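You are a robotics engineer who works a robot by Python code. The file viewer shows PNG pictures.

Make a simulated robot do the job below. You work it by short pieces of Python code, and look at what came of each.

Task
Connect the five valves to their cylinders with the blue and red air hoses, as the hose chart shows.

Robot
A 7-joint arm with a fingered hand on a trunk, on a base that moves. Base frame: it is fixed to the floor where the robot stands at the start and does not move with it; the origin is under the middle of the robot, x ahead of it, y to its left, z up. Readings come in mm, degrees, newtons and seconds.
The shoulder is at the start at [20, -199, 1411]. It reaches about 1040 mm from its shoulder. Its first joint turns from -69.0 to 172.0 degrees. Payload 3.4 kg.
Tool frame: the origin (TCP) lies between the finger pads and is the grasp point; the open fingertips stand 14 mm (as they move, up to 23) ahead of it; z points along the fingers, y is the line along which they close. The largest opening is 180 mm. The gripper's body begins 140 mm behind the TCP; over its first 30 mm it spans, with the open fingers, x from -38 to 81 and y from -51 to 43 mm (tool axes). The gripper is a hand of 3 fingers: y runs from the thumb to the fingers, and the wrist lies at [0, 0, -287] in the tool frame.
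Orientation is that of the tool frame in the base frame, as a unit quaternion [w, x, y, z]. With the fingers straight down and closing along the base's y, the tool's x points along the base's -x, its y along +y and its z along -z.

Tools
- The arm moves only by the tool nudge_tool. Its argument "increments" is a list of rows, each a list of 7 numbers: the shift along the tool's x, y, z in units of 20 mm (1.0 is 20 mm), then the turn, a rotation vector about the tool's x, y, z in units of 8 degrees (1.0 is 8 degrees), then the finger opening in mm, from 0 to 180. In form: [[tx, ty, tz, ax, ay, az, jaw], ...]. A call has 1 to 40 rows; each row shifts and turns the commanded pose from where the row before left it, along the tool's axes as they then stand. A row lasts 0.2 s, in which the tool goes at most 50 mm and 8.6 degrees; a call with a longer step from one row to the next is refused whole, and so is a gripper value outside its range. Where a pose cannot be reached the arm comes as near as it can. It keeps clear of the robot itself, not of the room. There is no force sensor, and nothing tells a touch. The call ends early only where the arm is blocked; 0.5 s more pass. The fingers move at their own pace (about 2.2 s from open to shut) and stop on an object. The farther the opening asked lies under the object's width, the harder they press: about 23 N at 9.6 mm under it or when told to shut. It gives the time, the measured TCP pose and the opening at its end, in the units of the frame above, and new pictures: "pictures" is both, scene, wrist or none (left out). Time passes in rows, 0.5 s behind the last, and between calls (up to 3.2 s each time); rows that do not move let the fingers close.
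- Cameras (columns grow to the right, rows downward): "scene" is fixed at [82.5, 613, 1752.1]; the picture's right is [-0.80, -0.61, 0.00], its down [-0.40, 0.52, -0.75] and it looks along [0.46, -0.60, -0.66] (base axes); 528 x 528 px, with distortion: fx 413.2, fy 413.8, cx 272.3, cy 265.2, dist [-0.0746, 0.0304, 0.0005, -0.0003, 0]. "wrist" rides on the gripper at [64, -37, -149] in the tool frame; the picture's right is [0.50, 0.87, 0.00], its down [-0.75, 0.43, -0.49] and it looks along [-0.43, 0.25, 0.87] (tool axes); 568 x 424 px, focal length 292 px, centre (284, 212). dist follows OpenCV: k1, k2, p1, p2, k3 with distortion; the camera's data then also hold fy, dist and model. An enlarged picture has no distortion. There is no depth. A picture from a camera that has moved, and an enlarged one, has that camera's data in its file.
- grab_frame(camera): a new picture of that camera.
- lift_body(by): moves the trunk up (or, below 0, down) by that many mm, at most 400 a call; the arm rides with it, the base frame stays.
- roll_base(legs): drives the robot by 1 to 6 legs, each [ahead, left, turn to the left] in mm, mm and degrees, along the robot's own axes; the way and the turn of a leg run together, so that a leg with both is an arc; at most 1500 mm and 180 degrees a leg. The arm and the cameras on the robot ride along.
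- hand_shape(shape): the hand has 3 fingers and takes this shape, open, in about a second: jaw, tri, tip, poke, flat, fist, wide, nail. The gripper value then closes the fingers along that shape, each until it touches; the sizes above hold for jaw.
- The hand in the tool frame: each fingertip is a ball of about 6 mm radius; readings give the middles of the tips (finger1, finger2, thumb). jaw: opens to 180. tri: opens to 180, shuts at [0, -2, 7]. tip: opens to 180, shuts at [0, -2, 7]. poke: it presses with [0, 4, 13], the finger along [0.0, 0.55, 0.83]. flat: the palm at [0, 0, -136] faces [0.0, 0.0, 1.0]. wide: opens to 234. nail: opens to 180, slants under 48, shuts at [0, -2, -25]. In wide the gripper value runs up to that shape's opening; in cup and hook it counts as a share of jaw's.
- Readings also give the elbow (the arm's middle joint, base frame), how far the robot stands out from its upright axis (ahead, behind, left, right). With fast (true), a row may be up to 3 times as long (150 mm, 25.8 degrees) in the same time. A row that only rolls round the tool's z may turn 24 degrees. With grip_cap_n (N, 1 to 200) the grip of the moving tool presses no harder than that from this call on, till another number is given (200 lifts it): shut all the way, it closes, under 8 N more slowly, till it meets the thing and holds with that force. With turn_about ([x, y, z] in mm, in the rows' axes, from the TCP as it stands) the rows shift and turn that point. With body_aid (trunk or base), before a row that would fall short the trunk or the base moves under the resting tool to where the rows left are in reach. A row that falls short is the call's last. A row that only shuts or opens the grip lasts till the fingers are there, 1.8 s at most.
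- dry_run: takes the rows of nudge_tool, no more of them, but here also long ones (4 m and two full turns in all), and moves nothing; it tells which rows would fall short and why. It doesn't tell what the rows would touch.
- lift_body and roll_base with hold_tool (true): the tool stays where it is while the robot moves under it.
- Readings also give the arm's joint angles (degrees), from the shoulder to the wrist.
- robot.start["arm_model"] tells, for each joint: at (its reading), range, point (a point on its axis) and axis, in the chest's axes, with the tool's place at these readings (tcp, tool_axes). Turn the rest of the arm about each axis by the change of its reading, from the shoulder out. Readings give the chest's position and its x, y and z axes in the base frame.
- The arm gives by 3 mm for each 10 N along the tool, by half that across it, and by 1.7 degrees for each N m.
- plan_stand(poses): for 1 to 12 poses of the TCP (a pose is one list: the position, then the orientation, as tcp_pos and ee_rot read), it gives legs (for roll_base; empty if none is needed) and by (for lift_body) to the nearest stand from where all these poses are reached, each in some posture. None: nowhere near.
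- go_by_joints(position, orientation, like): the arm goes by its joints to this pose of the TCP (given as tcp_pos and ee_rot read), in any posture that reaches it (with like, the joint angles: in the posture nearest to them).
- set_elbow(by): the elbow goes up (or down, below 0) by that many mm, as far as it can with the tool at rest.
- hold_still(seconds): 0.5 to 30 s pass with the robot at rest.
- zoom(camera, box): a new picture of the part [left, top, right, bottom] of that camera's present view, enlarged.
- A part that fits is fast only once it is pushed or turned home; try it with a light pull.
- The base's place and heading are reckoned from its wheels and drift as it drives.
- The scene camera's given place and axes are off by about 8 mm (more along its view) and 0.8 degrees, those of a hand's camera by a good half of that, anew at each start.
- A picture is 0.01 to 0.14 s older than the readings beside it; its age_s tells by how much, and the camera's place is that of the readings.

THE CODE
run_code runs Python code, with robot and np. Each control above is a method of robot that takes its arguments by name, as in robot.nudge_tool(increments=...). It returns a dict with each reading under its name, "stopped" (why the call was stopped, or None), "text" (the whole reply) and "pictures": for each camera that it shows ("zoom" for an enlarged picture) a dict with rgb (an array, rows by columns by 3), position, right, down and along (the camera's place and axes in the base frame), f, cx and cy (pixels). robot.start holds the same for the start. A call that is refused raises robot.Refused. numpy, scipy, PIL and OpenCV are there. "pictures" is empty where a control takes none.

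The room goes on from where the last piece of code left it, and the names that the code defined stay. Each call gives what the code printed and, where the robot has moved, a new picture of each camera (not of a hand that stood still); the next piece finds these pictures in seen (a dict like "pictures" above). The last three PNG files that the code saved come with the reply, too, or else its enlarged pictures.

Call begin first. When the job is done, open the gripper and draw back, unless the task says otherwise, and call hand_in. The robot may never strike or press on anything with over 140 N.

Request:
begin()

```text
The code runs in /workdir/runs/start0.
clock: 0.0
tcp_pos: [300.4, -433.9, 1385.8]
ee_rot: [0.0, 0.0, 1.0, 0.005]
grip_width: 179.9
shape: jaw
fingertips: [[83.6, 47.6, 7.5], [-82.8, 48.4, 7.5], [0.8, -96.2, 7.1]]
joint angles: [21.6, 139.8, -18.2, 110.1, -43.7, 84.7, 89.9]
elbow: [-56.3, -454.5, 1687.2]
trunk travel left (down, up): [-517.0, 26.0]
robot x, y, heading: [-0.5, 4.7, 0.2]
stands out: [392.0, 280.0, 270.0, 573.0]
chest position: [0.8, -20.2, 1409.7]
chest axes: [[1.0, 0.0, -0.0012], [0.0, 0.9999, 0.0154], [0.0012, -0.0154, 0.9999]]
at 0 s; pictures: scene, wrist
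```

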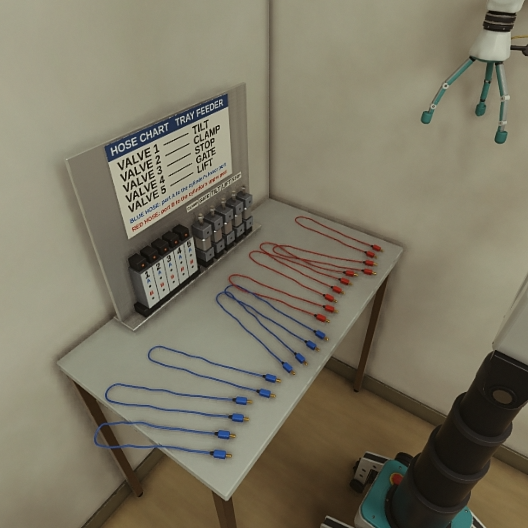

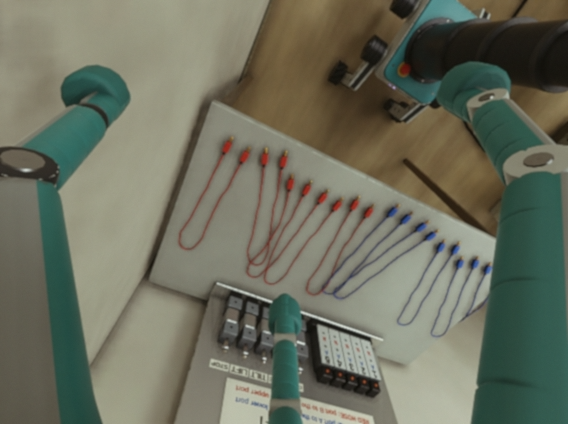

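```python
import time, json
print({k:v for k,v in robot.start.items() if k not in ('pictures','text')})
print(robot.start['text'])
for k,p in robot.start['pictures'].items():
    print(k,{a:b for a,b in p.items() if a!='rgb'})
r=robot.zoom(camera='scene',box=[90,80,260,250])
r=robot.zoom(camera='scene',box=[115,210,215,310])
r=robot.zoom(camera='scene',box=[175,175,275,275])
```

```text
{'stopped': None, 'clock': 0.0, 'tcp_pos': [300.4, -433.9, 1385.8], 'ee_rot': [0.0, 0.0, 1.0, 0.005], 'grip_width': 179.9, 'shape': 'jaw', 'fingertips': [[83.6, 47.6, 7.5], [-82.8, 48.4, 7.5], [0.8, -96.2, 7.1]], 'joint angles': [21.6, 139.8, -18.2, 110.1, -43.7, 84.7, 89.9], 'elbow': [-56.3, -454.5, 1687.2], 'trunk travel left (down, up)': [-517.0, 26.0], 'robot x, y, heading': [-0.5, 4.7, 0.2], 'stands out': [392.0, 280.0, 270.0, 573.0], 'chest position': [0.8, -20.2, 1409.7], 'chest axes': [[1.0, 0.0, -0.0012], [0.0, 0.9999, 0.0154], [0.0012, -0.0154, 0.9999]], 'arm_model': {'at': [21.6, 139.84, -18.18, 110.12, -43.71, 84.7, 89.93], 'range': [[-66.0, 170.0], [-23.0, 147.0], [-147.0, 147.0], [2.0, 144.0], [-164.0, 164.0], [-115.0, 115.0], [-172.0, 172.0]], 'point': [[19.0, -104.6, 2.4], [19.0, -179.5, 3.5], [-13.6, -252.7, 86.7], [-58.8, -431.0, 286.0], [56.5, -453.1, 299.2], [297.1, -387.6, 275.9], [297.2, -388.7, 220.9]], 'axis': [[0.0, -0.9999, 0.0154], [-0.9295, -0.0057, -0.3688], [-0.2819, -0.6339, 0.7202], [0.0641, 0.7365, 0.6734], [0.9959, -0.0035, -0.0909], [0.0017, 0.9998, -0.0202], [0.0014, -0.0202, -0.9998]], 'slides': [False, False, False, False, False, False, False], 'tcp': [297.5, -393.4, -11.2], 'tool_axes': [[-1.0, 0.0003, -0.0014], [0.0004, 0.9998, -0.0202], [0.0014, -0.0202, -0.9998]]}}
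clock: 0.0
tcp_pos: [300.4, -433.9, 1385.8]
ee_rot: [0.0, 0.0, 1.0, 0.005]
grip_width: 179.9
shape: jaw
fingertips: [[83.6, 47.6, 7.5], [-82.8, 48.4, 7.5], [0.8, -96.2, 7.1]]
joint angles: [21.6, 139.8, -18.2, 110.1, -43.7, 84.7, 89.9]
elbow: [-56.3, -454.5, 1687.2]
trunk travel left (down, up): [-517.0, 26.0]
robot x, y, heading: [-0.5, 4.7, 0.2]
stands out: [392.0, 280.0, 270.0, 573.0]
chest position: [0.8, -20.2, 1409.7]
chest axes: [[1.0, 0.0, -0.0012], [0.0, 0.9999, 0.0154], [0.0012, -0.0154, 0.9999]]
scene {'position': array([  82.5,  613. , 1752.1]), 'right': array([-0.7956, -0.6058,  0.    ]), 'down': array([-0.3973,  0.5218, -0.7549]), 'along': array([ 0.4573, -0.6006, -0.6559]), 'f': 413.2, 'cx': 272.3, 'cy': 265.2, 'fy': 413.8, 'dist': array([-0.0746,  0.0304,  0.0005, -0.0003,  0.    ]), 'model': 'radial', 'age_s': 0.071}
wrist {'position': array([ 236.6, -471.5, 1532.6]), 'right': array([-0.4997,  0.8661,  0.0091]), 'down': array([0.7549, 0.4305, 0.4949]), 'along': array([ 0.4248,  0.2542, -0.8689]), 'f': 292.0, 'cx': 284.0, 'cy': 212.0, 'age_s': 0.051}
at 0 s; pictures: 002_zoom.png, 003_zoom.png, 004_zoom.png
```

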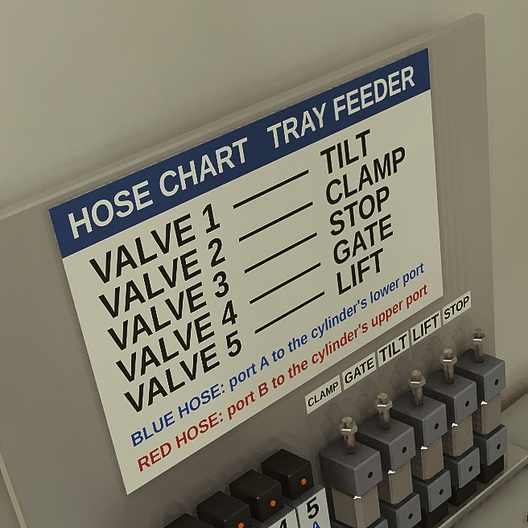

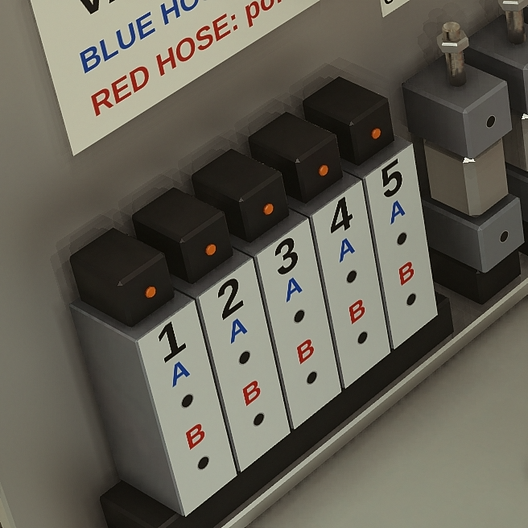

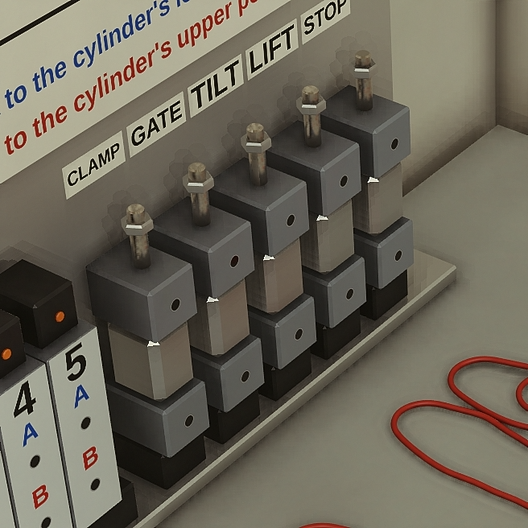

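```python
r=robot.zoom(camera='scene',box=[80,330,300,480])
r=robot.zoom(camera='scene',box=[205,200,395,390])
r=robot.zoom(camera='scene',box=[200,380,288,468])
print({a:b for a,b in r['pictures']['zoom'].items() if a!='rgb'})
```

```text
{'position': array([  82.5,  613. , 1752.1]), 'right': array([-0.7956, -0.6058,  0.    ]), 'down': array([-0.3973,  0.5218, -0.7549]), 'along': array([ 0.4573, -0.6006, -0.6559]), 'f': 2398.9, 'cx': 431.2, 'cy': -669.0, 'age_s': 0.071}
at 0 s; pictures: 005_zoom.png, 006_zoom.png, 007_zoom.png
```

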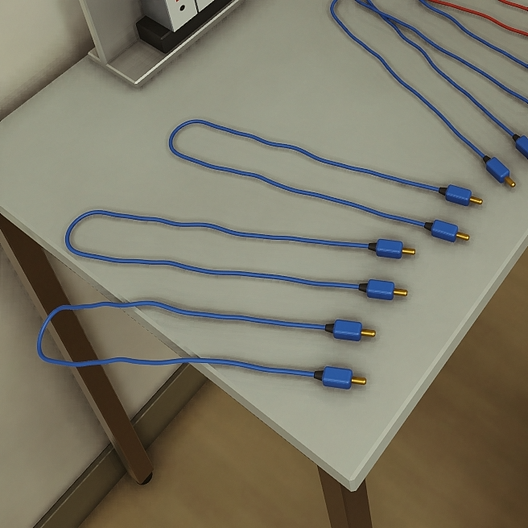

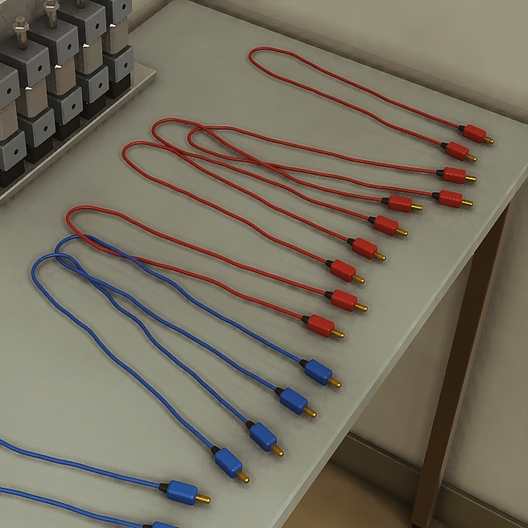

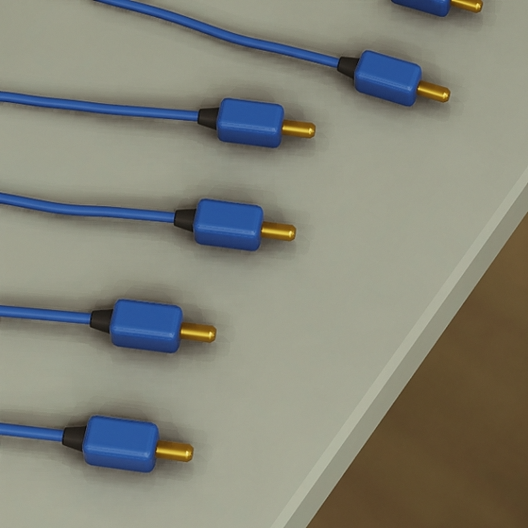

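```python
import numpy as np, cv2
from PIL import Image
from scipy.spatial.transform import Rotation as Rot
np.set_printoptions(precision=2,suppress=True,linewidth=160)
def ray(p,u,v):
    if 'dist' in p and p.get('dist') is not None:
        K=np.array([[p['f'],0,p['cx']],[0,p.get('fy',p['f']),p['cy']],[0,0,1.]])
        xy=cv2.undistortPoints(np.array([[[u,v]]],float),K,np.array(p['dist'],float))[0,0]
    else:
        xy=np.array([(u-p['cx'])/p['f'],(v-p['cy'])/p['f']])
    d=np.array(p['right'])*xy[0]+np.array(p['down'])*xy[1]+np.array(p['along'])
    return np.array(p['position'],float),d/np.linalg.norm(d)
def proj(p,X):
    X=np.atleast_2d(np.array(X,float))-np.array(p['position'])
    c=np.stack([X@np.array(p['right']),X@np.array(p['down']),X@np.array(p['along'])],1)
    x=c[:,0]/c[:,2];y=c[:,1]/c[:,2]
    if 'dist' in p and p.get('dist') is not None:
        k1,k2,p1,p2,k3=p['dist'];r2=x*x+y*y;k=1+k1*r2+k2*r2*r2+k3*r2**3
        x,y=x*k+2*p1*x*y+p2*(r2+2*x*x),y*k+p1*(r2+2*y*y)+2*p2*x*y
    return np.squeeze(np.stack([p['f']*x+p['cx'],p.get('fy',p['f'])*y+p['cy']],1))
def tri(rays):
    A=np.zeros((3,3));b=np.zeros(3)
    for o,d in rays:
        M=np.eye(3)-np.outer(d,d);A+=M;b+=M@o
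    X=np.linalg.solve(A,b)
    return X,[float(np.linalg.norm(np.cross(X-o,d))) for o,d in rays]
def onz(p,u,v,z):
    o,d=ray(p,u,v);return o+d*(z-o[2])/d[2]
S0=robot.start['pictures']['scene'];W0=robot.start['pictures']['wrist']
for n,a,b in [('nearR',(404,249),(212,100)),('farR',(270,198),(149,281)),('red1',(376,248),(227,146)),('red2',(371,254),(245,156)),('blue1',(320,335),(392,212)),('blue5',(272,378),(439,249))]:
    print(n,tri([ray(S0,*a),ray(W0,*b)]))
r=robot.zoom(camera='wrist',box=[200,270,400,420])
r=robot.zoom(camera='wrist',box=[160,110,400,310])
```

```text
nearR (array([ 396.51, -550.68,  859.7 ]), [3.9161561796094366, 3.916156179609378])
farR (array([ 951.49, -509.51,  878.53]), [4.502745192897589, 4.502745192897543])
red1 (array([ 470.12, -479.82,  872.7 ]), [2.5468783005371938, 2.546878300537203])
red2 (array([ 467.81, -433.84,  878.22]), [3.7039683654087914, 3.7039683654087896])
blue1 (array([416.6 , -37.21, 877.71]), [1.5200724530794916, 1.5200724530795768])
blue5 (array([439.35, 151.1 , 881.61]), [4.360088512893819, 4.3600885128936255])
at 0 s; pictures: 008_zoom.png, 009_zoom.png
```

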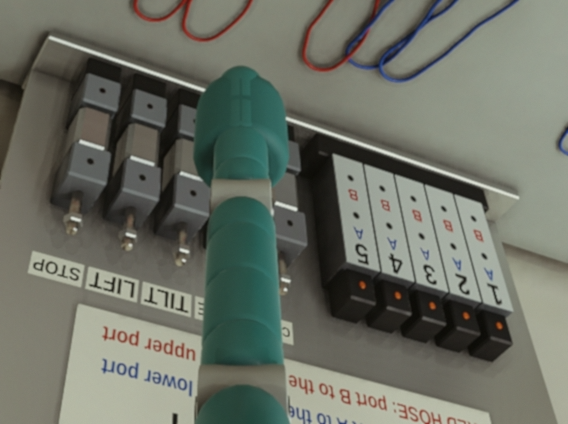

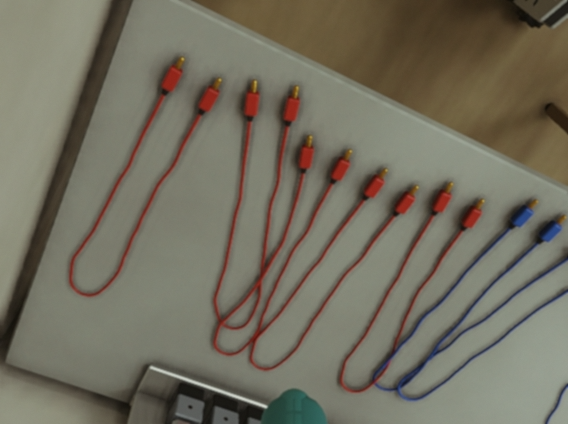

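```python
for n,a in [('floorwall1',(375,395)),('floorwall2',(435,425)),('back1',(85,527)),('back2',(150,475))]:
    print(n,onz(S0,*a,0))
for n,a in [('nearL',(228,499)),('nearR',(404,249)),('farL',(57,361)),('farR',(270,198))]:
    print(n,onz(S0,*a,870))
print('wrist floorwall',onz(W0,252,78,0),onz(W0,280,0,0))
def zs(u,v,box,n=528): 
    s=(box[2]-box[0])/n; return (box[0]+u*s,box[1]+v*s)
def zw(u,v): return (200+u*200/568,270+v*150/424)
b1=[115,210,215,310];b2=[175,175,275,275]
for n,a,b in [('1A',zs(187,401,b1),zw(482,257)),('1B',zs(203,463,b1),zw(474,219)),('5A',zs(401,239,b1),zw(356,218)),('5B',zs(411,299,b1),zw(351,177)),('STOPup',zs(394,144,b2),zw(90,161)),('STOPlo',zs(398,255,b2),zw(102,90)),('TILTup',zs(290,220,b2),zw(193,193)),('plateR',zs(456,268,b2),zw(50,34))]:
    print(n,tri([ray(S0,*a),ray(W0,*b)]))
r=robot.zoom(camera='scene',box=[388,0,528,160])
```

```text
floorwall1 [ 339.37 -536.54    0.  ]
floorwall2 [  47.31 -560.5     0.  ]
back1 [951.35 651.94   0.  ]
back2 [905.86 367.37  -0.  ]
nearL [337.07 424.66 870.  ]
nearR [ 388.83 -536.44  870.  ]
farL [914.41 449.32 870.  ]
farR [ 953.61 -515.86  870.  ]
wrist floorwall [ 422.6  -524.97    0.  ] [  91.33 -559.11    0.  ]
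1A (array([827.  , 177.03, 985.5 ]), [0.4226301040351817, 0.42263010403512796])
1B (array([824.89, 178.26, 941.8 ]), [0.5398675707543042, 0.5398675707544014])
5A (array([834.29,  19.41, 986.92]), [2.2403359671059744, 2.240335967105699])
5B (array([833.54,  18.93, 940.57]), [0.0884233978908324, 0.08842339789095975])
STOPup (array([ 849.26, -267.85, 1018.21]), [3.288359964697343, 3.288359964696918])
STOPlo (array([ 850.06, -268.19,  932.64]), [2.9490217580850495, 2.9490217580850033])
TILTup (array([ 843.36, -164.47, 1018.74]), [2.4588147234963356, 2.458814723496416])
plateR (array([ 854.33, -333.17,  883.02]), [2.538786283842956, 2.5387862838429576])
at 0 s; pictures: 010_zoom.png
```

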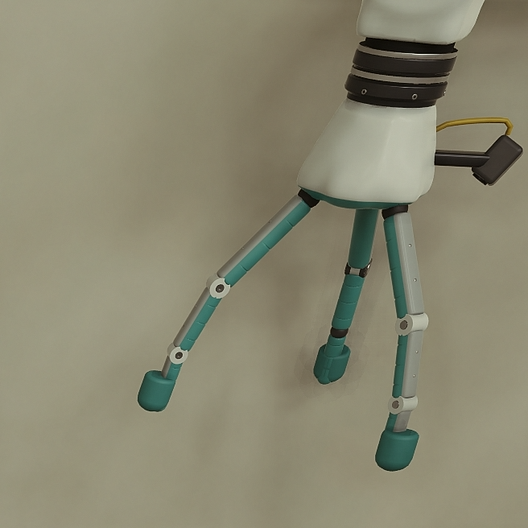

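```python
class St: pass
st=St(); st.r=robot.start; st.jaw=180.
def q2R(q): return Rot.from_quat([q[1],q[2],q[3],q[0]]).as_matrix()
def R2q(R):
    q=Rot.from_matrix(R).as_quat(); return [float(q[3]),float(q[0]),float(q[1]),float(q[2])]
def upd(r):
    if 'tcp_pos' in r: st.r=r
    if r.get('stopped'): print('STOPPED:',r['stopped'])
    return r
def cur(): return np.array(st.r['tcp_pos'],float),q2R(st.r['ee_rot'])
def rows_path(way,jaw,step=30,rstep=7,start=None):
    P0,R0=cur() if start is None else start
    rows=[]
    for w in way:
        P1,R1=np.array(w[0],float),w[1]
        rv=Rot.from_matrix(R0.T@R1).as_rotvec()
        n=int(max(1,np.ceil(np.linalg.norm(P1-P0)/step),np.ceil(np.degrees(np.linalg.norm(rv))/rstep)))
        R=R0
        for i in range(n):
            d=R.T@((P1-P0)/n)
            rows.append([float(x) for x in d/20]+[float(x) for x in np.degrees(rv)/n/8]+[float(jaw)])
            R=R@Rot.from_rotvec(rv/n).as_matrix()
        P0,R0=P1,R1
    return rows
def run_rows(rows,pictures=None,**kw):
    for i in range(0,len(rows),40):
        k=dict(kw)
        if pictures and i+40>=len(rows): k['pictures']=pictures
        r=upd(robot.nudge_tool(increments=rows[i:i+40],**k))
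        if r.get('stopped'): break
    return r
def move(P,R=None,jaw=None,step=30,rstep=7,pictures=None,quiet=False,**kw):
    if R is None: R=cur()[1]
    if jaw is not None: st.jaw=jaw
    r=run_rows(rows_path([(P,R)],st.jaw,step,rstep),pictures,**kw)
    p,Rr=cur()
    e=p-np.array(P);ea=np.degrees(np.linalg.norm(Rot.from_matrix(R.T@Rr).as_rotvec()))
    if not quiet or np.linalg.norm(e)>3: print('at',p,'err',e,'%.2f'%ea,'grip',r['grip_width'],'elbow',r['elbow'],'q',r['joint angles'])
    return r
def grip(j,**kw):
    st.jaw=j
    return upd(robot.nudge_tool(increments=[[0,0,0,0,0,0,float(j)]],**kw))
Rdown=np.array([[-1,0,0],[0,1,0],[0,0,-1.]])
r=move([430,-100,1250],Rdown)
print(r['text'])
for sh in ['jaw','tri','tip','nail']:
    r=upd(robot.hand_shape(shape=sh))
    for j in [60,40,30,20,12,0]:
        r=grip(j); r=grip(j)
        print(sh,j,r['grip_width'],r['fingertips'],r['clock'])
```

```text
at [ 431.3  -74.9 1253. ] err [ 1.3 25.1  3. ] 1.04 grip 179.9 elbow [272.6, -385.0, 1633.3] q [-45.3, 146.7, 52.0, 107.9, -57.5, 72.7, 146.8]
clock: 3.2
tcp_pos: [431.3, -74.9, 1253.0]
ee_rot: [-0.001, 0.0, 1.0, -0.009]
grip_width: 179.9
shape: jaw
fingertips: [[83.6, 47.6, 7.5], [-82.8, 48.4, 7.5], [0.8, -96.2, 7.1]]
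joint angles: [-45.3, 146.7, 52.0, 107.9, -57.5, 72.7, 146.8]
elbow: [272.6, -385.0, 1633.3]
joints allow a turn about the tool's z of: [20.0, -320.0]
trunk travel left (down, up): [-517.0, 26.0]
robot x, y, heading: [0.9, -2.3, -0.0]
stands out: [541.0, 274.0, 271.0, 464.0]
chest position: [3.0, 11.7, 1411.7]
chest axes: [[1.0, 0.0002, -0.0028], [-0.0002, 1.0, -0.0061], [0.0028, 0.0061, 1.0]]
jaw 60 58.2 [[30.6, 18.2, 7.7], [-30.8, 18.3, 7.9], [0.1, -35.4, 8.6]] 9.0
jaw 40 39.1 [[23.2, 14.4, 7.5], [-23.3, 12.6, 6.9], [0.6, -25.4, 8.2]] 11.2
jaw 30 28.9 [[18.3, 11.7, 8.0], [-18.9, 9.7, 6.7], [1.0, -21.0, 6.9]] 12.2
jaw 20 18.6 [[14.4, 8.0, 7.4], [-14.3, 8.1, 6.8], [-0.6, -15.6, 7.3]] 13.2
jaw 12 12.4 [[11.4, 5.8, 6.5], [-9.9, 6.3, 6.7], [0.0, -12.0, 7.4]] 14.6
jaw 0 0.1 [[3.1, 4.0, 7.5], [-3.7, 3.9, 6.5], [-0.4, -1.4, 6.5]] 16.2
tri 60 60.8 [[31.3, 18.6, 7.3], [-30.9, 17.9, 6.4], [-0.1, -36.2, 6.8]] 19.6
tri 40 40.9 [[22.7, 12.9, 6.9], [-23.3, 13.6, 8.1], [-0.1, -27.5, 6.6]] 21.1
tri 30 30.7 [[17.4, 9.8, 6.8], [-18.2, 10.2, 8.3], [0.6, -20.9, 6.6]] 22.2
tri 20 19.7 [[14.1, 8.0, 6.9], [-13.8, 8.1, 6.9], [0.2, -16.8, 7.1]] 23.4
tri 12 13.1 [[11.7, 7.0, 6.7], [-11.1, 6.8, 6.9], [0.0, -12.1, 7.1]] 24.9
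tri 0 0.2 [[5.2, 3.3, 6.9], [-3.0, 4.3, 7.3], [0.6, -1.7, 6.3]] 26.5
tip 60 59.5 [[30.9, 17.9, 7.3], [-30.0, 18.4, 7.6], [-0.2, -36.5, 6.8]] 30.0
tip 40 40.1 [[23.4, 13.4, 6.6], [-22.8, 12.3, 8.3], [0.3, -25.7, 7.0]] 31.5
tip 30 29.0 [[17.8, 10.2, 6.7], [-17.9, 11.4, 6.9], [0.6, -20.7, 8.1]] 32.7
tip 20 20.2 [[14.2, 8.5, 6.1], [-14.6, 7.4, 7.0], [0.0, -16.0, 7.4]] 34.1
tip 12 11.6 [[10.6, 6.0, 7.2], [-11.5, 5.4, 7.7], [0.3, -12.7, 6.8]] 35.4
tip 0 0.1 [[3.6, 3.3, 7.3], [-3.9, 4.4, 7.2], [0.1, -1.5, 6.2]] 37.0
nail 60 59.8 [[31.6, 18.4, -9.2], [-30.3, 17.8, -9.3], [0.3, -35.8, -9.0]] 40.4
nail 40 39.9 [[22.5, 12.9, -24.6], [-22.8, 13.3, -24.7], [0.5, -27.7, -25.3]] 41.8
nail 30 30.3 [[17.8, 9.2, -24.5], [-18.1, 10.8, -24.9], [0.2, -21.1, -24.6]] 43.1
nail 20 19.5 [[13.5, 8.1, -25.0], [-13.8, 8.3, -24.6], [-0.7, -15.7, -25.0]] 44.3
nail 12 12.0 [[9.0, 5.4, -24.9], [-11.9, 6.5, -24.4], [0.3, -12.0, -24.7]] 45.7
nail 0 0.1 [[4.0, 3.8, -26.1], [-4.6, 3.0, -26.3], [0.3, -2.7, -25.6]] 47.3
at 47 s; pictures: scene, wrist
```

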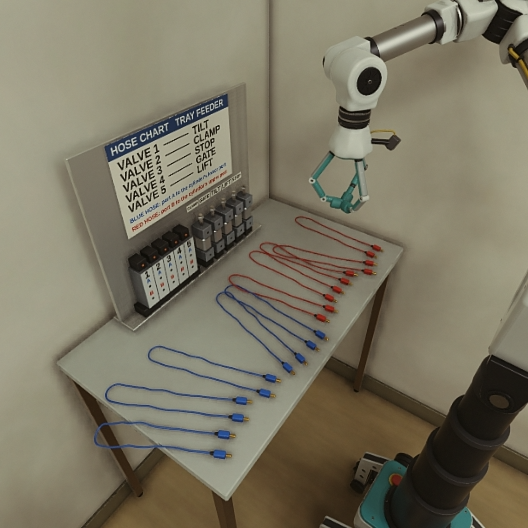

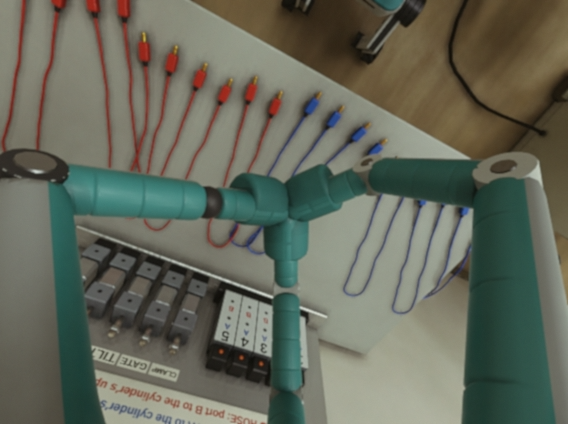

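```python
print(st.r['text'])
r=upd(robot.hand_shape(shape='jaw'))
r=grip(25);r=grip(25)
print(r['text'])
r=robot.zoom(camera='scene',box=[290,135,400,245])
r=robot.zoom(camera='wrist',box=[200,130,380,265])
```

```text
clock: 47.3
tcp_pos: [430.1, -84.4, 1252.2]
ee_rot: [-0.001, 0.0, 1.0, -0.005]
grip_width: 0.1
shape: nail
fingertips: [[4.0, 3.8, -26.1], [-4.6, 3.0, -26.3], [0.3, -2.7, -25.6]]
joint angles: [-45.8, 147.0, 53.0, 107.7, -57.6, 73.2, 147.5]
elbow: [276.4, -387.9, 1631.8]
joints allow a turn about the tool's z of: [20.0, -320.0]
trunk travel left (down, up): [-517.0, 26.0]
robot x, y, heading: [2.2, 4.3, 0.2]
stands out: [541.0, 275.0, 270.0, 477.0]
chest position: [3.5, -3.7, 1412.0]
chest axes: [[1.0, 0.0, -0.0031], [0.0, 1.0, 0.0036], [0.0031, -0.0036, 1.0]]
clock: 51.3
tcp_pos: [430.1, -84.4, 1252.2]
ee_rot: [-0.001, 0.0, 1.0, -0.005]
grip_width: 24.4
shape: jaw
fingertips: [[15.5, 9.2, 7.8], [-16.2, 8.3, 7.8], [0.3, -19.0, 7.1]]
joint angles: [-45.8, 147.0, 53.0, 107.7, -57.6, 73.2, 147.5]
elbow: [276.4, -387.9, 1631.8]
joints allow a turn about the tool's z of: [20.0, -320.0]
trunk travel left (down, up): [-517.0, 26.0]
robot x, y, heading: [2.2, 4.3, 0.2]
stands out: [541.0, 275.0, 270.0, 477.0]
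chest position: [3.5, -3.7, 1412.0]
chest axes: [[1.0, 0.0, -0.0031], [0.0, 1.0, 0.0036], [0.0031, -0.0036, 1.0]]
at 51 s; pictures: scene, wrist, 068_zoom.png, 069_zoom.png
```

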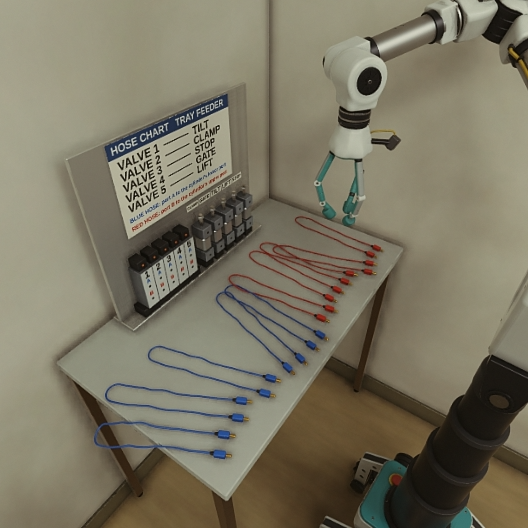

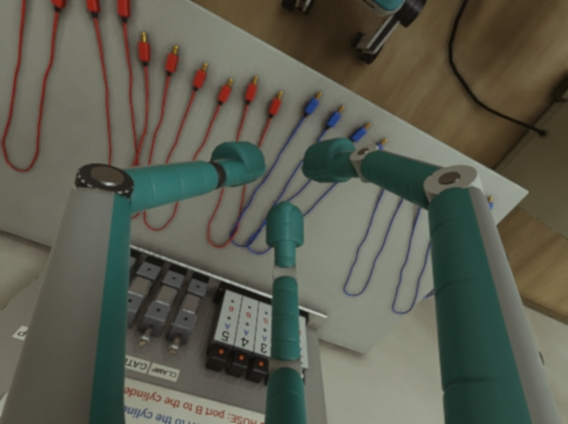

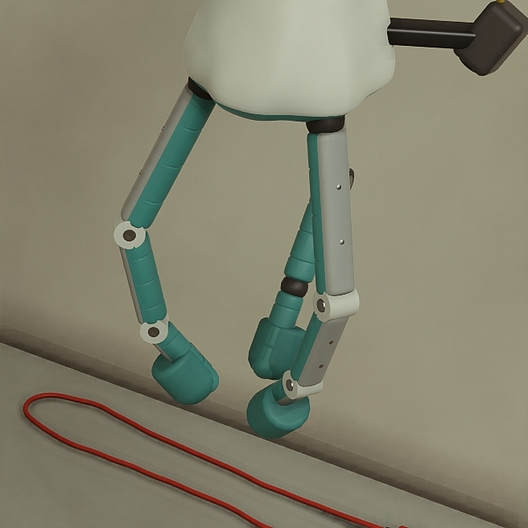

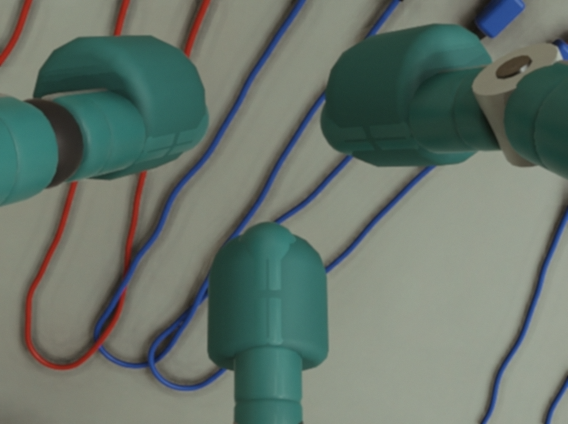

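```python
def Rt(psi,a,roll=0):
    ps,a=np.radians(psi),np.radians(a)
    z=np.array([np.cos(a)*np.cos(ps),np.cos(a)*np.sin(ps),-np.sin(a)]);x=np.array([np.sin(ps),-np.cos(ps),0])
    R=np.stack([x,np.cross(z,x),z],1)
    if roll: R=Rot.from_rotvec(np.radians(roll)*np.array([np.cos(ps),np.sin(ps),0])).as_matrix()@R
    return R
AM=robot.start['arm_model']
aq0=np.array(AM['at']);apt=np.array(AM['point']);aax=np.array(AM['axis']);aax/=np.linalg.norm(aax,axis=1)[:,None];arng=np.array(AM['range'])
def fk(q):
    R=np.eye(3);t=np.zeros(3);pts=[];axs=[]
    for i in range(7):
        pts.append(R@apt[i]+t);axs.append(R@aax[i])
        Ri=Rot.from_rotvec(aax[i]*np.radians(q[i]-aq0[i])).as_matrix()
        t=R@(apt[i]-Ri@apt[i])+t;R=R@Ri
    return R@np.array(AM['tcp'])+t,R@np.array(AM['tool_axes']).T,np.array(pts),np.array(axs)
def chest(): return np.array(st.r['chest position']),np.array(st.r['chest axes']).T
c,C=chest();p,R,pts,_=fk(st.r['joint angles']);print(c+C@p,cur()[0]);print(pts@C.T+c)
def dry(way):
    rows=rows_path(way,st.jaw,step=400,rstep=90)
    r=robot.dry_run(increments=rows);print(r['text']);return r
dry([([620,100,1120],Rt(3,45))]);
```

```text
[ 429.19  -66.21 1255.8 ] [ 430.1  -84.4 1252.2]
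[[  22.51 -108.31 1413.96]
 [  22.46 -183.21 1414.83]
 [  92.06 -245.3  1482.98]
 [ 277.82 -368.67 1637.35]
 [ 361.73 -287.62 1618.71]
 [ 429.68  -58.81 1542.87]
 [ 429.6   -60.21 1487.87]]
would fall short: row 1, 2 (row 1: joint 1, 2 at its end (1 is at the shoulder); short by 112.0 mm and 38.0 degrees; another posture of the arm reaches the last pose; with body_aid the robot looks for a place from which the rows are in reach)
fingertips at the last pose, as now bent (base frame): [[619.0, 84.0, 1109.0], [617.0, 116.0, 1109.0], [637.0, 101.0, 1128.0]]
at 51 s; pictures: scene, wrist
```

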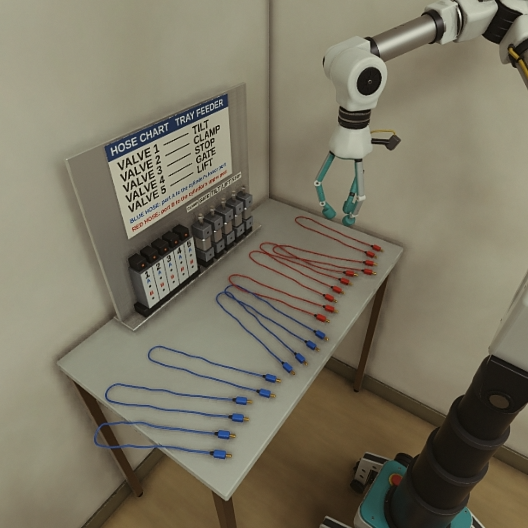

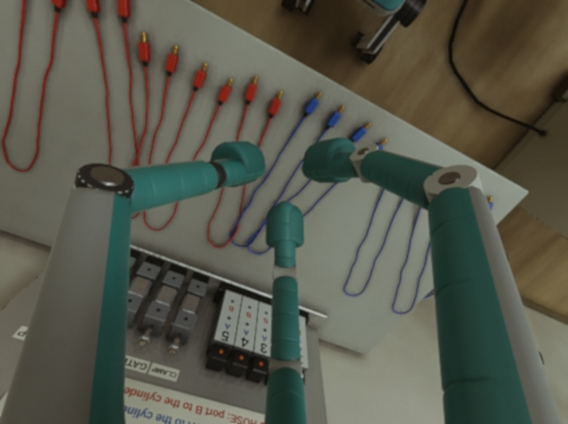

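```python
c0=np.array(robot.start['chest position']);C0=np.array(robot.start['chest axes']).T
def rodr(a,t):
    K=np.array([[0,-a[2],a[1]],[a[2],0,-a[0]],[-a[1],a[0],0]]);return np.eye(3)+np.sin(t)*K+(1-np.cos(t))*K@K
bpt=apt@C0.T+c0;bax=aax@C0.T;bax/=np.linalg.norm(bax,axis=1)[:,None];btcp=C0@np.array(AM['tcp'])+c0;bR=C0@np.array(AM['tool_axes']).T
def fk(q):
    R=np.eye(3);t=np.zeros(3);pts=[];axs=[]
    for i in range(7):
        pts.append(R@bpt[i]+t);axs.append(R@bax[i])
        Ri=rodr(bax[i],np.radians(q[i]-aq0[i]))
        t=R@(bpt[i]-Ri@bpt[i])+t;R=R@Ri
    return R@btcp+t,R@bR,np.array(pts),np.array(axs)
mid=arng.mean(1);half=(arng[:,1]-arng[:,0])/2
def ik(P,R,q,it=80,cen=0.3):
    q=np.array(q,float)
    for k in range(it):
        p,Rr,pts,axs=fk(q)
        e=np.r_[(P-p)/300,Rot.from_matrix(R@Rr.T).as_rotvec()]
        J=np.vstack([np.cross(axs,p-pts).T/300,axs.T])
        Ji=J.T@np.linalg.inv(J@J.T+1e-3*np.eye(6))
        u=(q-mid)/half
        g=-(u**5)*(cen if k<it-10 else 0)
        Jp=np.linalg.pinv(J)
        dq=Ji@e+(np.eye(7)-Jp@J)@g
        m=np.abs(dq).max()
        if m>0.3:dq*=0.3/m
        q=np.clip(q+np.degrees(dq),arng[:,0],arng[:,1])
    p,Rr,pts,axs=fk(q)
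    return q,np.linalg.norm(P-p)+300*np.linalg.norm(Rot.from_matrix(R@Rr.T).as_rotvec()),pts
def margin(q): return float(np.min(np.minimum(q-arng[:,0],arng[:,1]-q)))
rng=np.random.default_rng(0)
def iks(P,R,base=(0,0,0),n=25,show=4):
    out=[]
    for i in range(n):
        q,e,pts=ik(np.array(P,float)-np.array(base),R,mid+half*rng.uniform(-.8,.8,7))
        if e<1 and not any(np.abs(q-o[0]).max()<15 for o in out): out.append((q,margin(q),pts[3]+np.array(base)))
    out.sort(key=lambda o:-o[1])
    for o in out[:show]: print('   q',np.round(o[0]),'m %.0f'%o[1],'elbow',np.round(o[2]))
    return out
print(fk(st.r['joint angles'])[0])
for base in [(0,0,0),(100,100,0),(100,100,-150)]:
    print('base',base)
    for nm,P,R in [('pick',[450,-100,880],Rt(183,45)),('mid',[600,0,1000],Rt(93,45)),('mid-',[600,0,1000],Rt(-87,45)),('ins',[810,100,941],Rt(3,45))]:
        print(nm);iks(P,R,base,n=14)
```

```text
[ 426.79  -80.88 1253.58]
base (0, 0, 0)
pick
   q [  67.   12.  -98.   54.  108. -102.   40.] m 13 elbow [ 371. -250. 1258.]
   q [  65.    9. -100.   27.  -77.  105. -164.] m 8 elbow [ 365. -231. 1240.]
mid
   q [ 64.  36. -83.  66. -59.  58. -82.] m 57 elbow [ 318. -398. 1267.]
   q [ 56.  33. -68.  65. -71.  65. -79.] m 50 elbow [ 306. -387. 1232.]
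   q [ 49.  32. -53.  88.  91. -71. 126.] m 44 elbow [ 289. -383. 1203.]
mid-
   q [  77.  -15. -113.   50.   74. -108.  -25.] m 7 elbow [ 372.  -71. 1319.]
   q [  78.  -19. -108.   24. -115.  105.  131.] m 4 elbow [ 364.  -44. 1330.]
ins
   q [  60.   -1.  -90.   52.   19.  -52. -104.] m 22 elbow [ 352. -161. 1218.]
   q [  76.   -4. -107.   38. -130.   41.   67.] m 19 elbow [ 388. -140. 1310.]
   q [ 40. -22.   1.  53. 155.  50.  12.] m 1 elbow [ 273.  -59. 1156.]
base (100, 100, 0)
pick
   q [  67.   36. -101.   88.  106.  -95.   48.] m 20 elbow [ 420. -301. 1274.]
   q [  64.   35. -102.   65.  -77.   97. -153.] m 18 elbow [ 417. -293. 1258.]
mid
   q [ 55.  56. -78.  87. -61.  57. -83.] m 57 elbow [ 322. -400. 1276.]
   q [ 45.  53. -63.  86. -70.  63. -80.] m 52 elbow [ 309. -391. 1242.]
   q [ 36.  51. -45. 108.  96. -69. 125.] m 36 elbow [ 290. -384. 1211.]
mid-
   q [  91.    3. -124.   96.   88. -101.   -0.] m 14 elbow [ 506.  -96. 1402.]
   q [  89.    3. -120.   73.  -99.  103.  158.] m 12 elbow [ 505.  -91. 1387.]
ins
   q [  49.   21.  -82.   88.    8.  -66. -103.] m 44 elbow [ 401. -209. 1170.]
   q [  78.   19. -106.   80. -148.   55.   86.] m 16 elbow [ 484. -196. 1325.]
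base (100, 100, -150)
pick
   q [  85.   43. -104.  103.  120.  -99.   56.] m 16 elbow [ 422. -338. 1225.]
   q [  82.   42. -109.   82.  -66.  102. -144.] m 13 elbow [ 423. -333. 1207.]
mid
   q [ 69.  60. -76.  95. -59.  66. -69.] m 49 elbow [ 326. -418. 1188.]
   q [ 58.  57. -61.  95. -66.  72. -66.] m 43 elbow [ 323. -409. 1151.]
   q [ 57.  59. -53. 116. 109. -71. 135.] m 28 elbow [ 314. -417. 1157.]
   q [-61. 126.  50. 112. 145. -43. 111.] m 5 elbow [ 344. -397. 1363.]
mid-
   q [ 112.    4. -123.  104.  104. -101.   -4.] m 14 elbow [ 484.  -98. 1388.]
   q [ 111.    2. -126.   81.  -81.  102.  155.] m 13 elbow [ 487.  -90. 1379.]
ins
   q [ 72.  27. -93. 104.  27. -75. -96.] m 40 elbow [ 460. -245. 1149.]
   q [  91.   24. -102.   90. -134.   63.   79.] m 30 elbow [ 484. -227. 1260.]
   q [ 26. -18.  -2. 102. 164.  83.  -4.] m 0 elbow [309.  22. 946.]
at 51 s; pictures: none, as the robot has not moved
```

```python
r=upd(robot.roll_base(legs=[[0,220,0]]))
r=upd(robot.hold_still(seconds=2))
print(r['text'])
def basexy(): 
    b=st.r['robot x, y, heading'];return np.array([b[0],b[1],st.r['chest position'][2]-1411.])
q0=np.array(st.r['joint angles'])
b=basexy()
qt,e,pts=ik(np.array([560,150,1230.])-b,Rt(3,50),[60,30,-90,90,15,-55,-104]);print(qt,e)
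for s in np.linspace(0,1,11):
    p,R,pts,_=fk(q0+(qt-q0)*s);print('%.1f'%s,'tcp',np.round(p+b),'wrist',np.round(pts[5]+b),'elbow',np.round(pts[3]+b))
```

```text
STOPPED: stopped in leg 1: the robot was blocked (the scanner: something stands in the base's way); the commanded pose is now the measured one
clock: 60.1
tcp_pos: [429.0, 77.5, 1251.4]
ee_rot: [0.0, -0.004, 1.0, -0.009]
grip_width: 24.3
shape: jaw
fingertips: [[15.5, 9.2, 7.8], [-16.2, 8.3, 7.8], [-0.9, -19.1, 7.8]]
joint angles: [-45.7, 146.7, 52.8, 108.0, -57.8, 73.0, 147.3]
elbow: [276.5, -235.8, 1633.9]
trunk travel left (down, up): [-517.0, 25.0]
robot x, y, heading: [-2.0, 160.2, 0.4]
stands out: [540.0, 277.0, 271.0, 468.0]
chest position: [2.9, 159.2, 1410.3]
chest axes: [[1.0, 0.0063, -0.003], [-0.0063, 1.0, -0.0029], [0.003, 0.003, 1.0]]
[ 101.63   33.47 -101.84  133.93   53.46  -85.85  -78.52] 3.9022213030237807e-13
0.0 tcp [ 424.   77. 1252.] wrist [ 424.   81. 1539.] elbow [ 272. -229. 1630.]
0.1 tcp [ 463.   55. 1309.] wrist [ 420.  -31. 1579.] elbow [ 188. -296. 1643.]
0.2 tcp [ 510.   24. 1387.] wrist [ 395. -135. 1597.] elbow [ 109. -352. 1618.]
0.3 tcp [ 554.  -32. 1468.] wrist [ 367. -217. 1583.] elbow [  54. -393. 1561.]
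0.4 tcp [ 590. -102. 1517.] wrist [ 354. -264. 1544.] elbow [  32. -418. 1486.]
0.5 tcp [ 626. -148. 1514.] wrist [ 365. -267. 1497.] elbow [  50. -424. 1412.]
0.6 tcp [ 664. -131. 1469.] wrist [ 393. -225. 1462.] elbow [ 100. -413. 1356.]
0.7 tcp [ 687.  -44. 1408.] wrist [ 421. -145. 1449.] elbow [ 173. -385. 1332.]
0.8 tcp [ 670.   72. 1345.] wrist [ 430.  -43. 1454.] elbow [ 249. -342. 1346.]
0.9 tcp [ 615.  153. 1280.] wrist [ 412.   59. 1459.] elbow [ 313. -288. 1396.]
1.0 tcp [ 560.  150. 1230.] wrist [ 376.  140. 1450.] elbow [ 351. -226. 1471.]
at 60 s; pictures: scene, wrist
```

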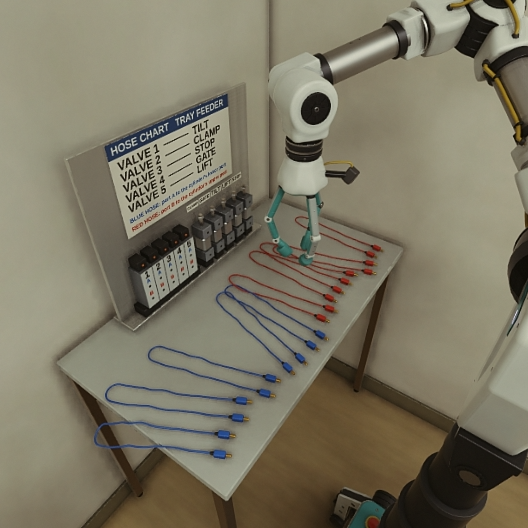

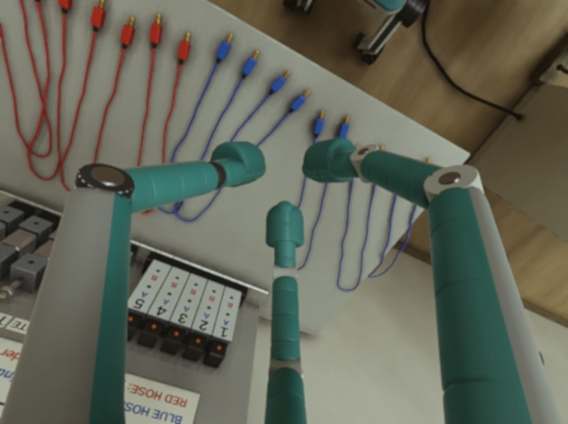

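```python
W=seen['wrist']
print(onz(W,520,117,0),onz(W,470,155,0),onz(W,540,80,0),onz(W,425,0,0),onz(W,568,250,0))
r=robot.zoom(camera='wrist',box=[270,0,568,222])
```

```text
[  57.49 1098.59    0.  ] [ 301.32 1042.31    0.  ] [ -89.4  1041.22    0.  ] [-47.25 412.57   0.  ] [ 412.51 1968.73    0.  ]
at 60 s; pictures: 076_zoom.png
```

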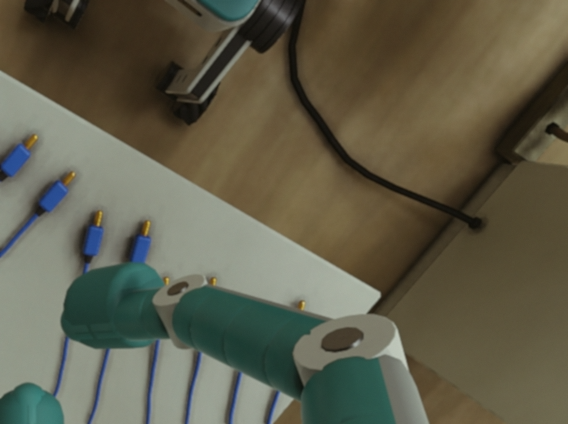

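```python
b=basexy()
P=np.array([560,60,1200.]);R=Rt(3,50)
qt,e,pts=ik(P-b,R,[60,30,-90,90,15,-55,-104]);print(qt,e)
try:
    r=upd(robot.go_by_joints(position=P.tolist(),orientation=R2q(R),like=qt.tolist()));print(r['text'])
except robot.Refused as ex: print('refused',ex)
```

```text
[ 89.3   48.65 -95.64 138.95  44.9  -85.56 -89.54] 1.9409384997531407e-12
clock: 66.1
tcp_pos: [560.4, 59.7, 1202.1]
ee_rot: [-0.25, 0.681, -0.647, 0.235]
grip_width: 24.3
shape: jaw
fingertips: [[15.5, 9.2, 7.8], [-16.2, 8.3, 7.8], [-0.9, -19.1, 7.8]]
joint angles: [90.3, 47.2, -94.5, 139.8, 46.5, -87.9, -88.2]
elbow: [308.0, -304.1, 1399.3]
trunk travel left (down, up): [-517.0, 25.0]
robot x, y, heading: [1.6, 155.9, 0.5]
stands out: [587.0, 279.0, 271.0, 537.0]
chest position: [2.6, 149.5, 1399.7]
chest axes: [[1.0, 0.0062, -0.0034], [-0.0062, 1.0, 0.0039], [0.0034, -0.0039, 1.0]]
at 66 s; pictures: scene, wrist
```

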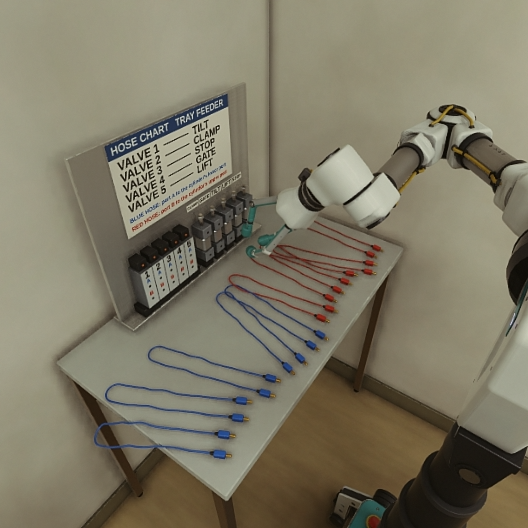

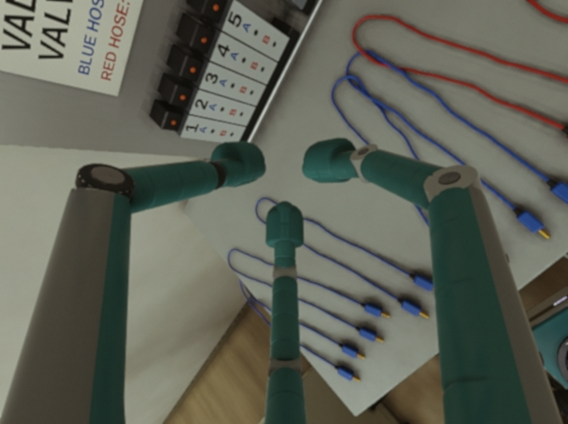

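```python
def settle(t=1.5): return upd(robot.hold_still(seconds=t))
def goto(P,R=None,jaw=None,tol=1.0,n=3,wait=1.0,**kw):
    if R is None: R=cur()[1]
    P=np.array(P,float)
    r=move(P,R,jaw,quiet=True,**kw) if False else None
    if jaw is not None: st.jaw=jaw
    for i in range(n):
        r=run_rows(rows_path([(P,R)],st.jaw,kw.get('step',25),kw.get('rstep',6)))
        if r.get('stopped'): break
        settle(wait)
        p,Rr=cur();e=p-P;ea=np.degrees(np.linalg.norm(Rot.from_matrix(R.T@Rr).as_rotvec()))
        if np.linalg.norm(e)<tol and ea<0.35*max(1,tol): break
    p,Rr=cur();e=p-P;ea=np.degrees(np.linalg.norm(Rot.from_matrix(R.T@Rr).as_rotvec()))
    print('at',p,'err',e,'%.2f'%ea,'n',i+1,'grip',st.r['grip_width'],'elb',np.round(st.r['elbow']),'q',np.round(st.r['joint angles']))
    return np.linalg.norm(e)<max(3,3*tol)
def frame(cam): return robot.grab_frame(camera=cam)['pictures'][cam]
def zoom(cam,box): 
    p=robot.zoom(camera=cam,box=[float(x) for x in box])['pictures']['zoom'];p['cam']=cam;return p
def zoom_at(cam,full,X,k=None,pad=12):
    uv=np.atleast_2d(proj(full,X));H,Wd=full['rgb'].shape[:2]
    lo,hi=uv.min(0)-pad,uv.max(0)+pad;c=(lo+hi)/2
    kk=min(6,Wd/(hi[0]-lo[0]),H/(hi[1]-lo[1])) if k is None else k
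    kk=max(kk,1.0)
    w,h=Wd/kk,H/kk
    x0=np.clip(c[0]-w/2,0,Wd-w);y0=np.clip(c[1]-h/2,0,H-h)
    return zoom(cam,[x0,y0,x0+w,y0+h])
def save(name,*imgs,cols=None):
    ims=[i['rgb'] if isinstance(i,dict) else i for i in imgs]
    cols=cols or len(ims);H=max(i.shape[0] for i in ims);Wd=max(i.shape[1] for i in ims)
    rows=(len(ims)+cols-1)//cols
    out=np.zeros((H*rows,Wd*cols,3),np.uint8)
    for k,i in enumerate(ims): out[(k//cols)*H:(k//cols)*H+i.shape[0],(k%cols)*Wd:(k%cols)*Wd+i.shape[1]]=i
    Image.fromarray(out).save(name)
ports={}
for i in range(5):
    y=177.5-39.6*i;x=826+2.0*i
    ports['A%d'%(i+1)]=np.array([x,y,986.]);ports['B%d'%(i+1)]=np.array([x,y,941.])
    y=-60.5-51.8*i;x=838+2.8*i
    ports['U%d'%(i+1)]=np.array([x,y,1018.5]);ports['L%d'%(i+1)]=np.array([x,y,932.6])
VP=[k for k in ports if k[0] in 'AB'];CP=[k for k in ports if k[0] in 'UL']
views=[]
def view(keys):
    f=frame('wrist');z=zoom_at('wrist',f,[ports[k] for k in keys],pad=15);views.append(dict(p=z,keys=keys,r=st.r,full=f));return z
upd(robot.lift_body(by=-60))
goto([720,80,1010],Rt(3,40),jaw=130,tol=3)
z=view(VP)
save('a.png',z)
```

```text
at [ 719.3   81.  1010.1] err [-0.7  1.   0.1] 0.30 n 2 grip 131.4 elb [ 325. -248. 1211.] q [ 68.  37. -92. 108.  17. -69. -96.]
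at 73 s; pictures: scene, wrist, a.png
```

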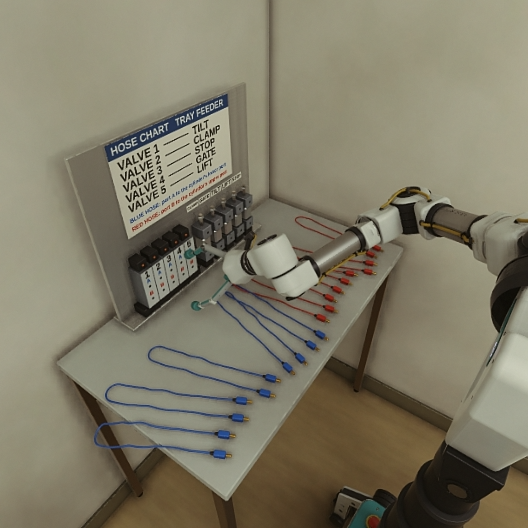

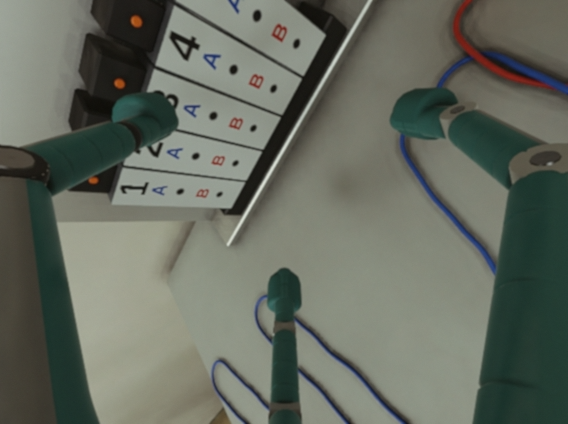

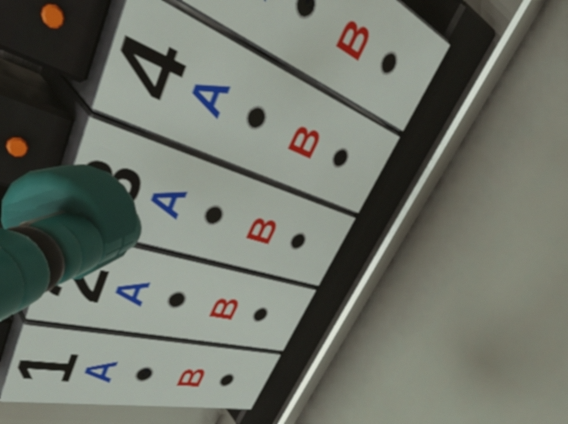

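```python
def view(keys,pad=28):
    f=frame('wrist');z=zoom_at('wrist',f,[ports[k] for k in keys],pad=pad);views.append(dict(p=z,keys=keys,r=st.r,full=f));return z
views=[]
zs_=[view(VP)]
goto([700,130,1030],Rt(-25,30),tol=4);zs_.append(view(VP))
goto([700,20,1000],Rt(10,20),tol=4);zs_.append(view(VP))
goto([690,-90,1040],Rt(-25,25),tol=4);zs_.append(view(CP))
save('a.png',*zs_,cols=2)
```

```text
at [ 699.2  129.5 1030.1] err [-0.8 -0.5  0.1] 0.35 n 1 grip 131.5 elb [ 364. -109. 1174.] q [  64.   14.  -93.   95.    7. -103.  -75.]
at [699.2  20.8 998.9] err [-0.8  0.8 -1.1] 0.26 n 1 grip 131.5 elb [ 258. -324. 1204.] q [  62.   50. -101.  107.  -23.  -52.  -74.]
at [ 687.4  -89.  1040.6] err [-2.6  1.   0.6] 0.34 n 1 grip 131.5 elb [ 285. -298. 1207.] q [ 64.  46. -96. 113.  -2. -90. -74.]
at 82 s; pictures: scene, wrist, a.png
```

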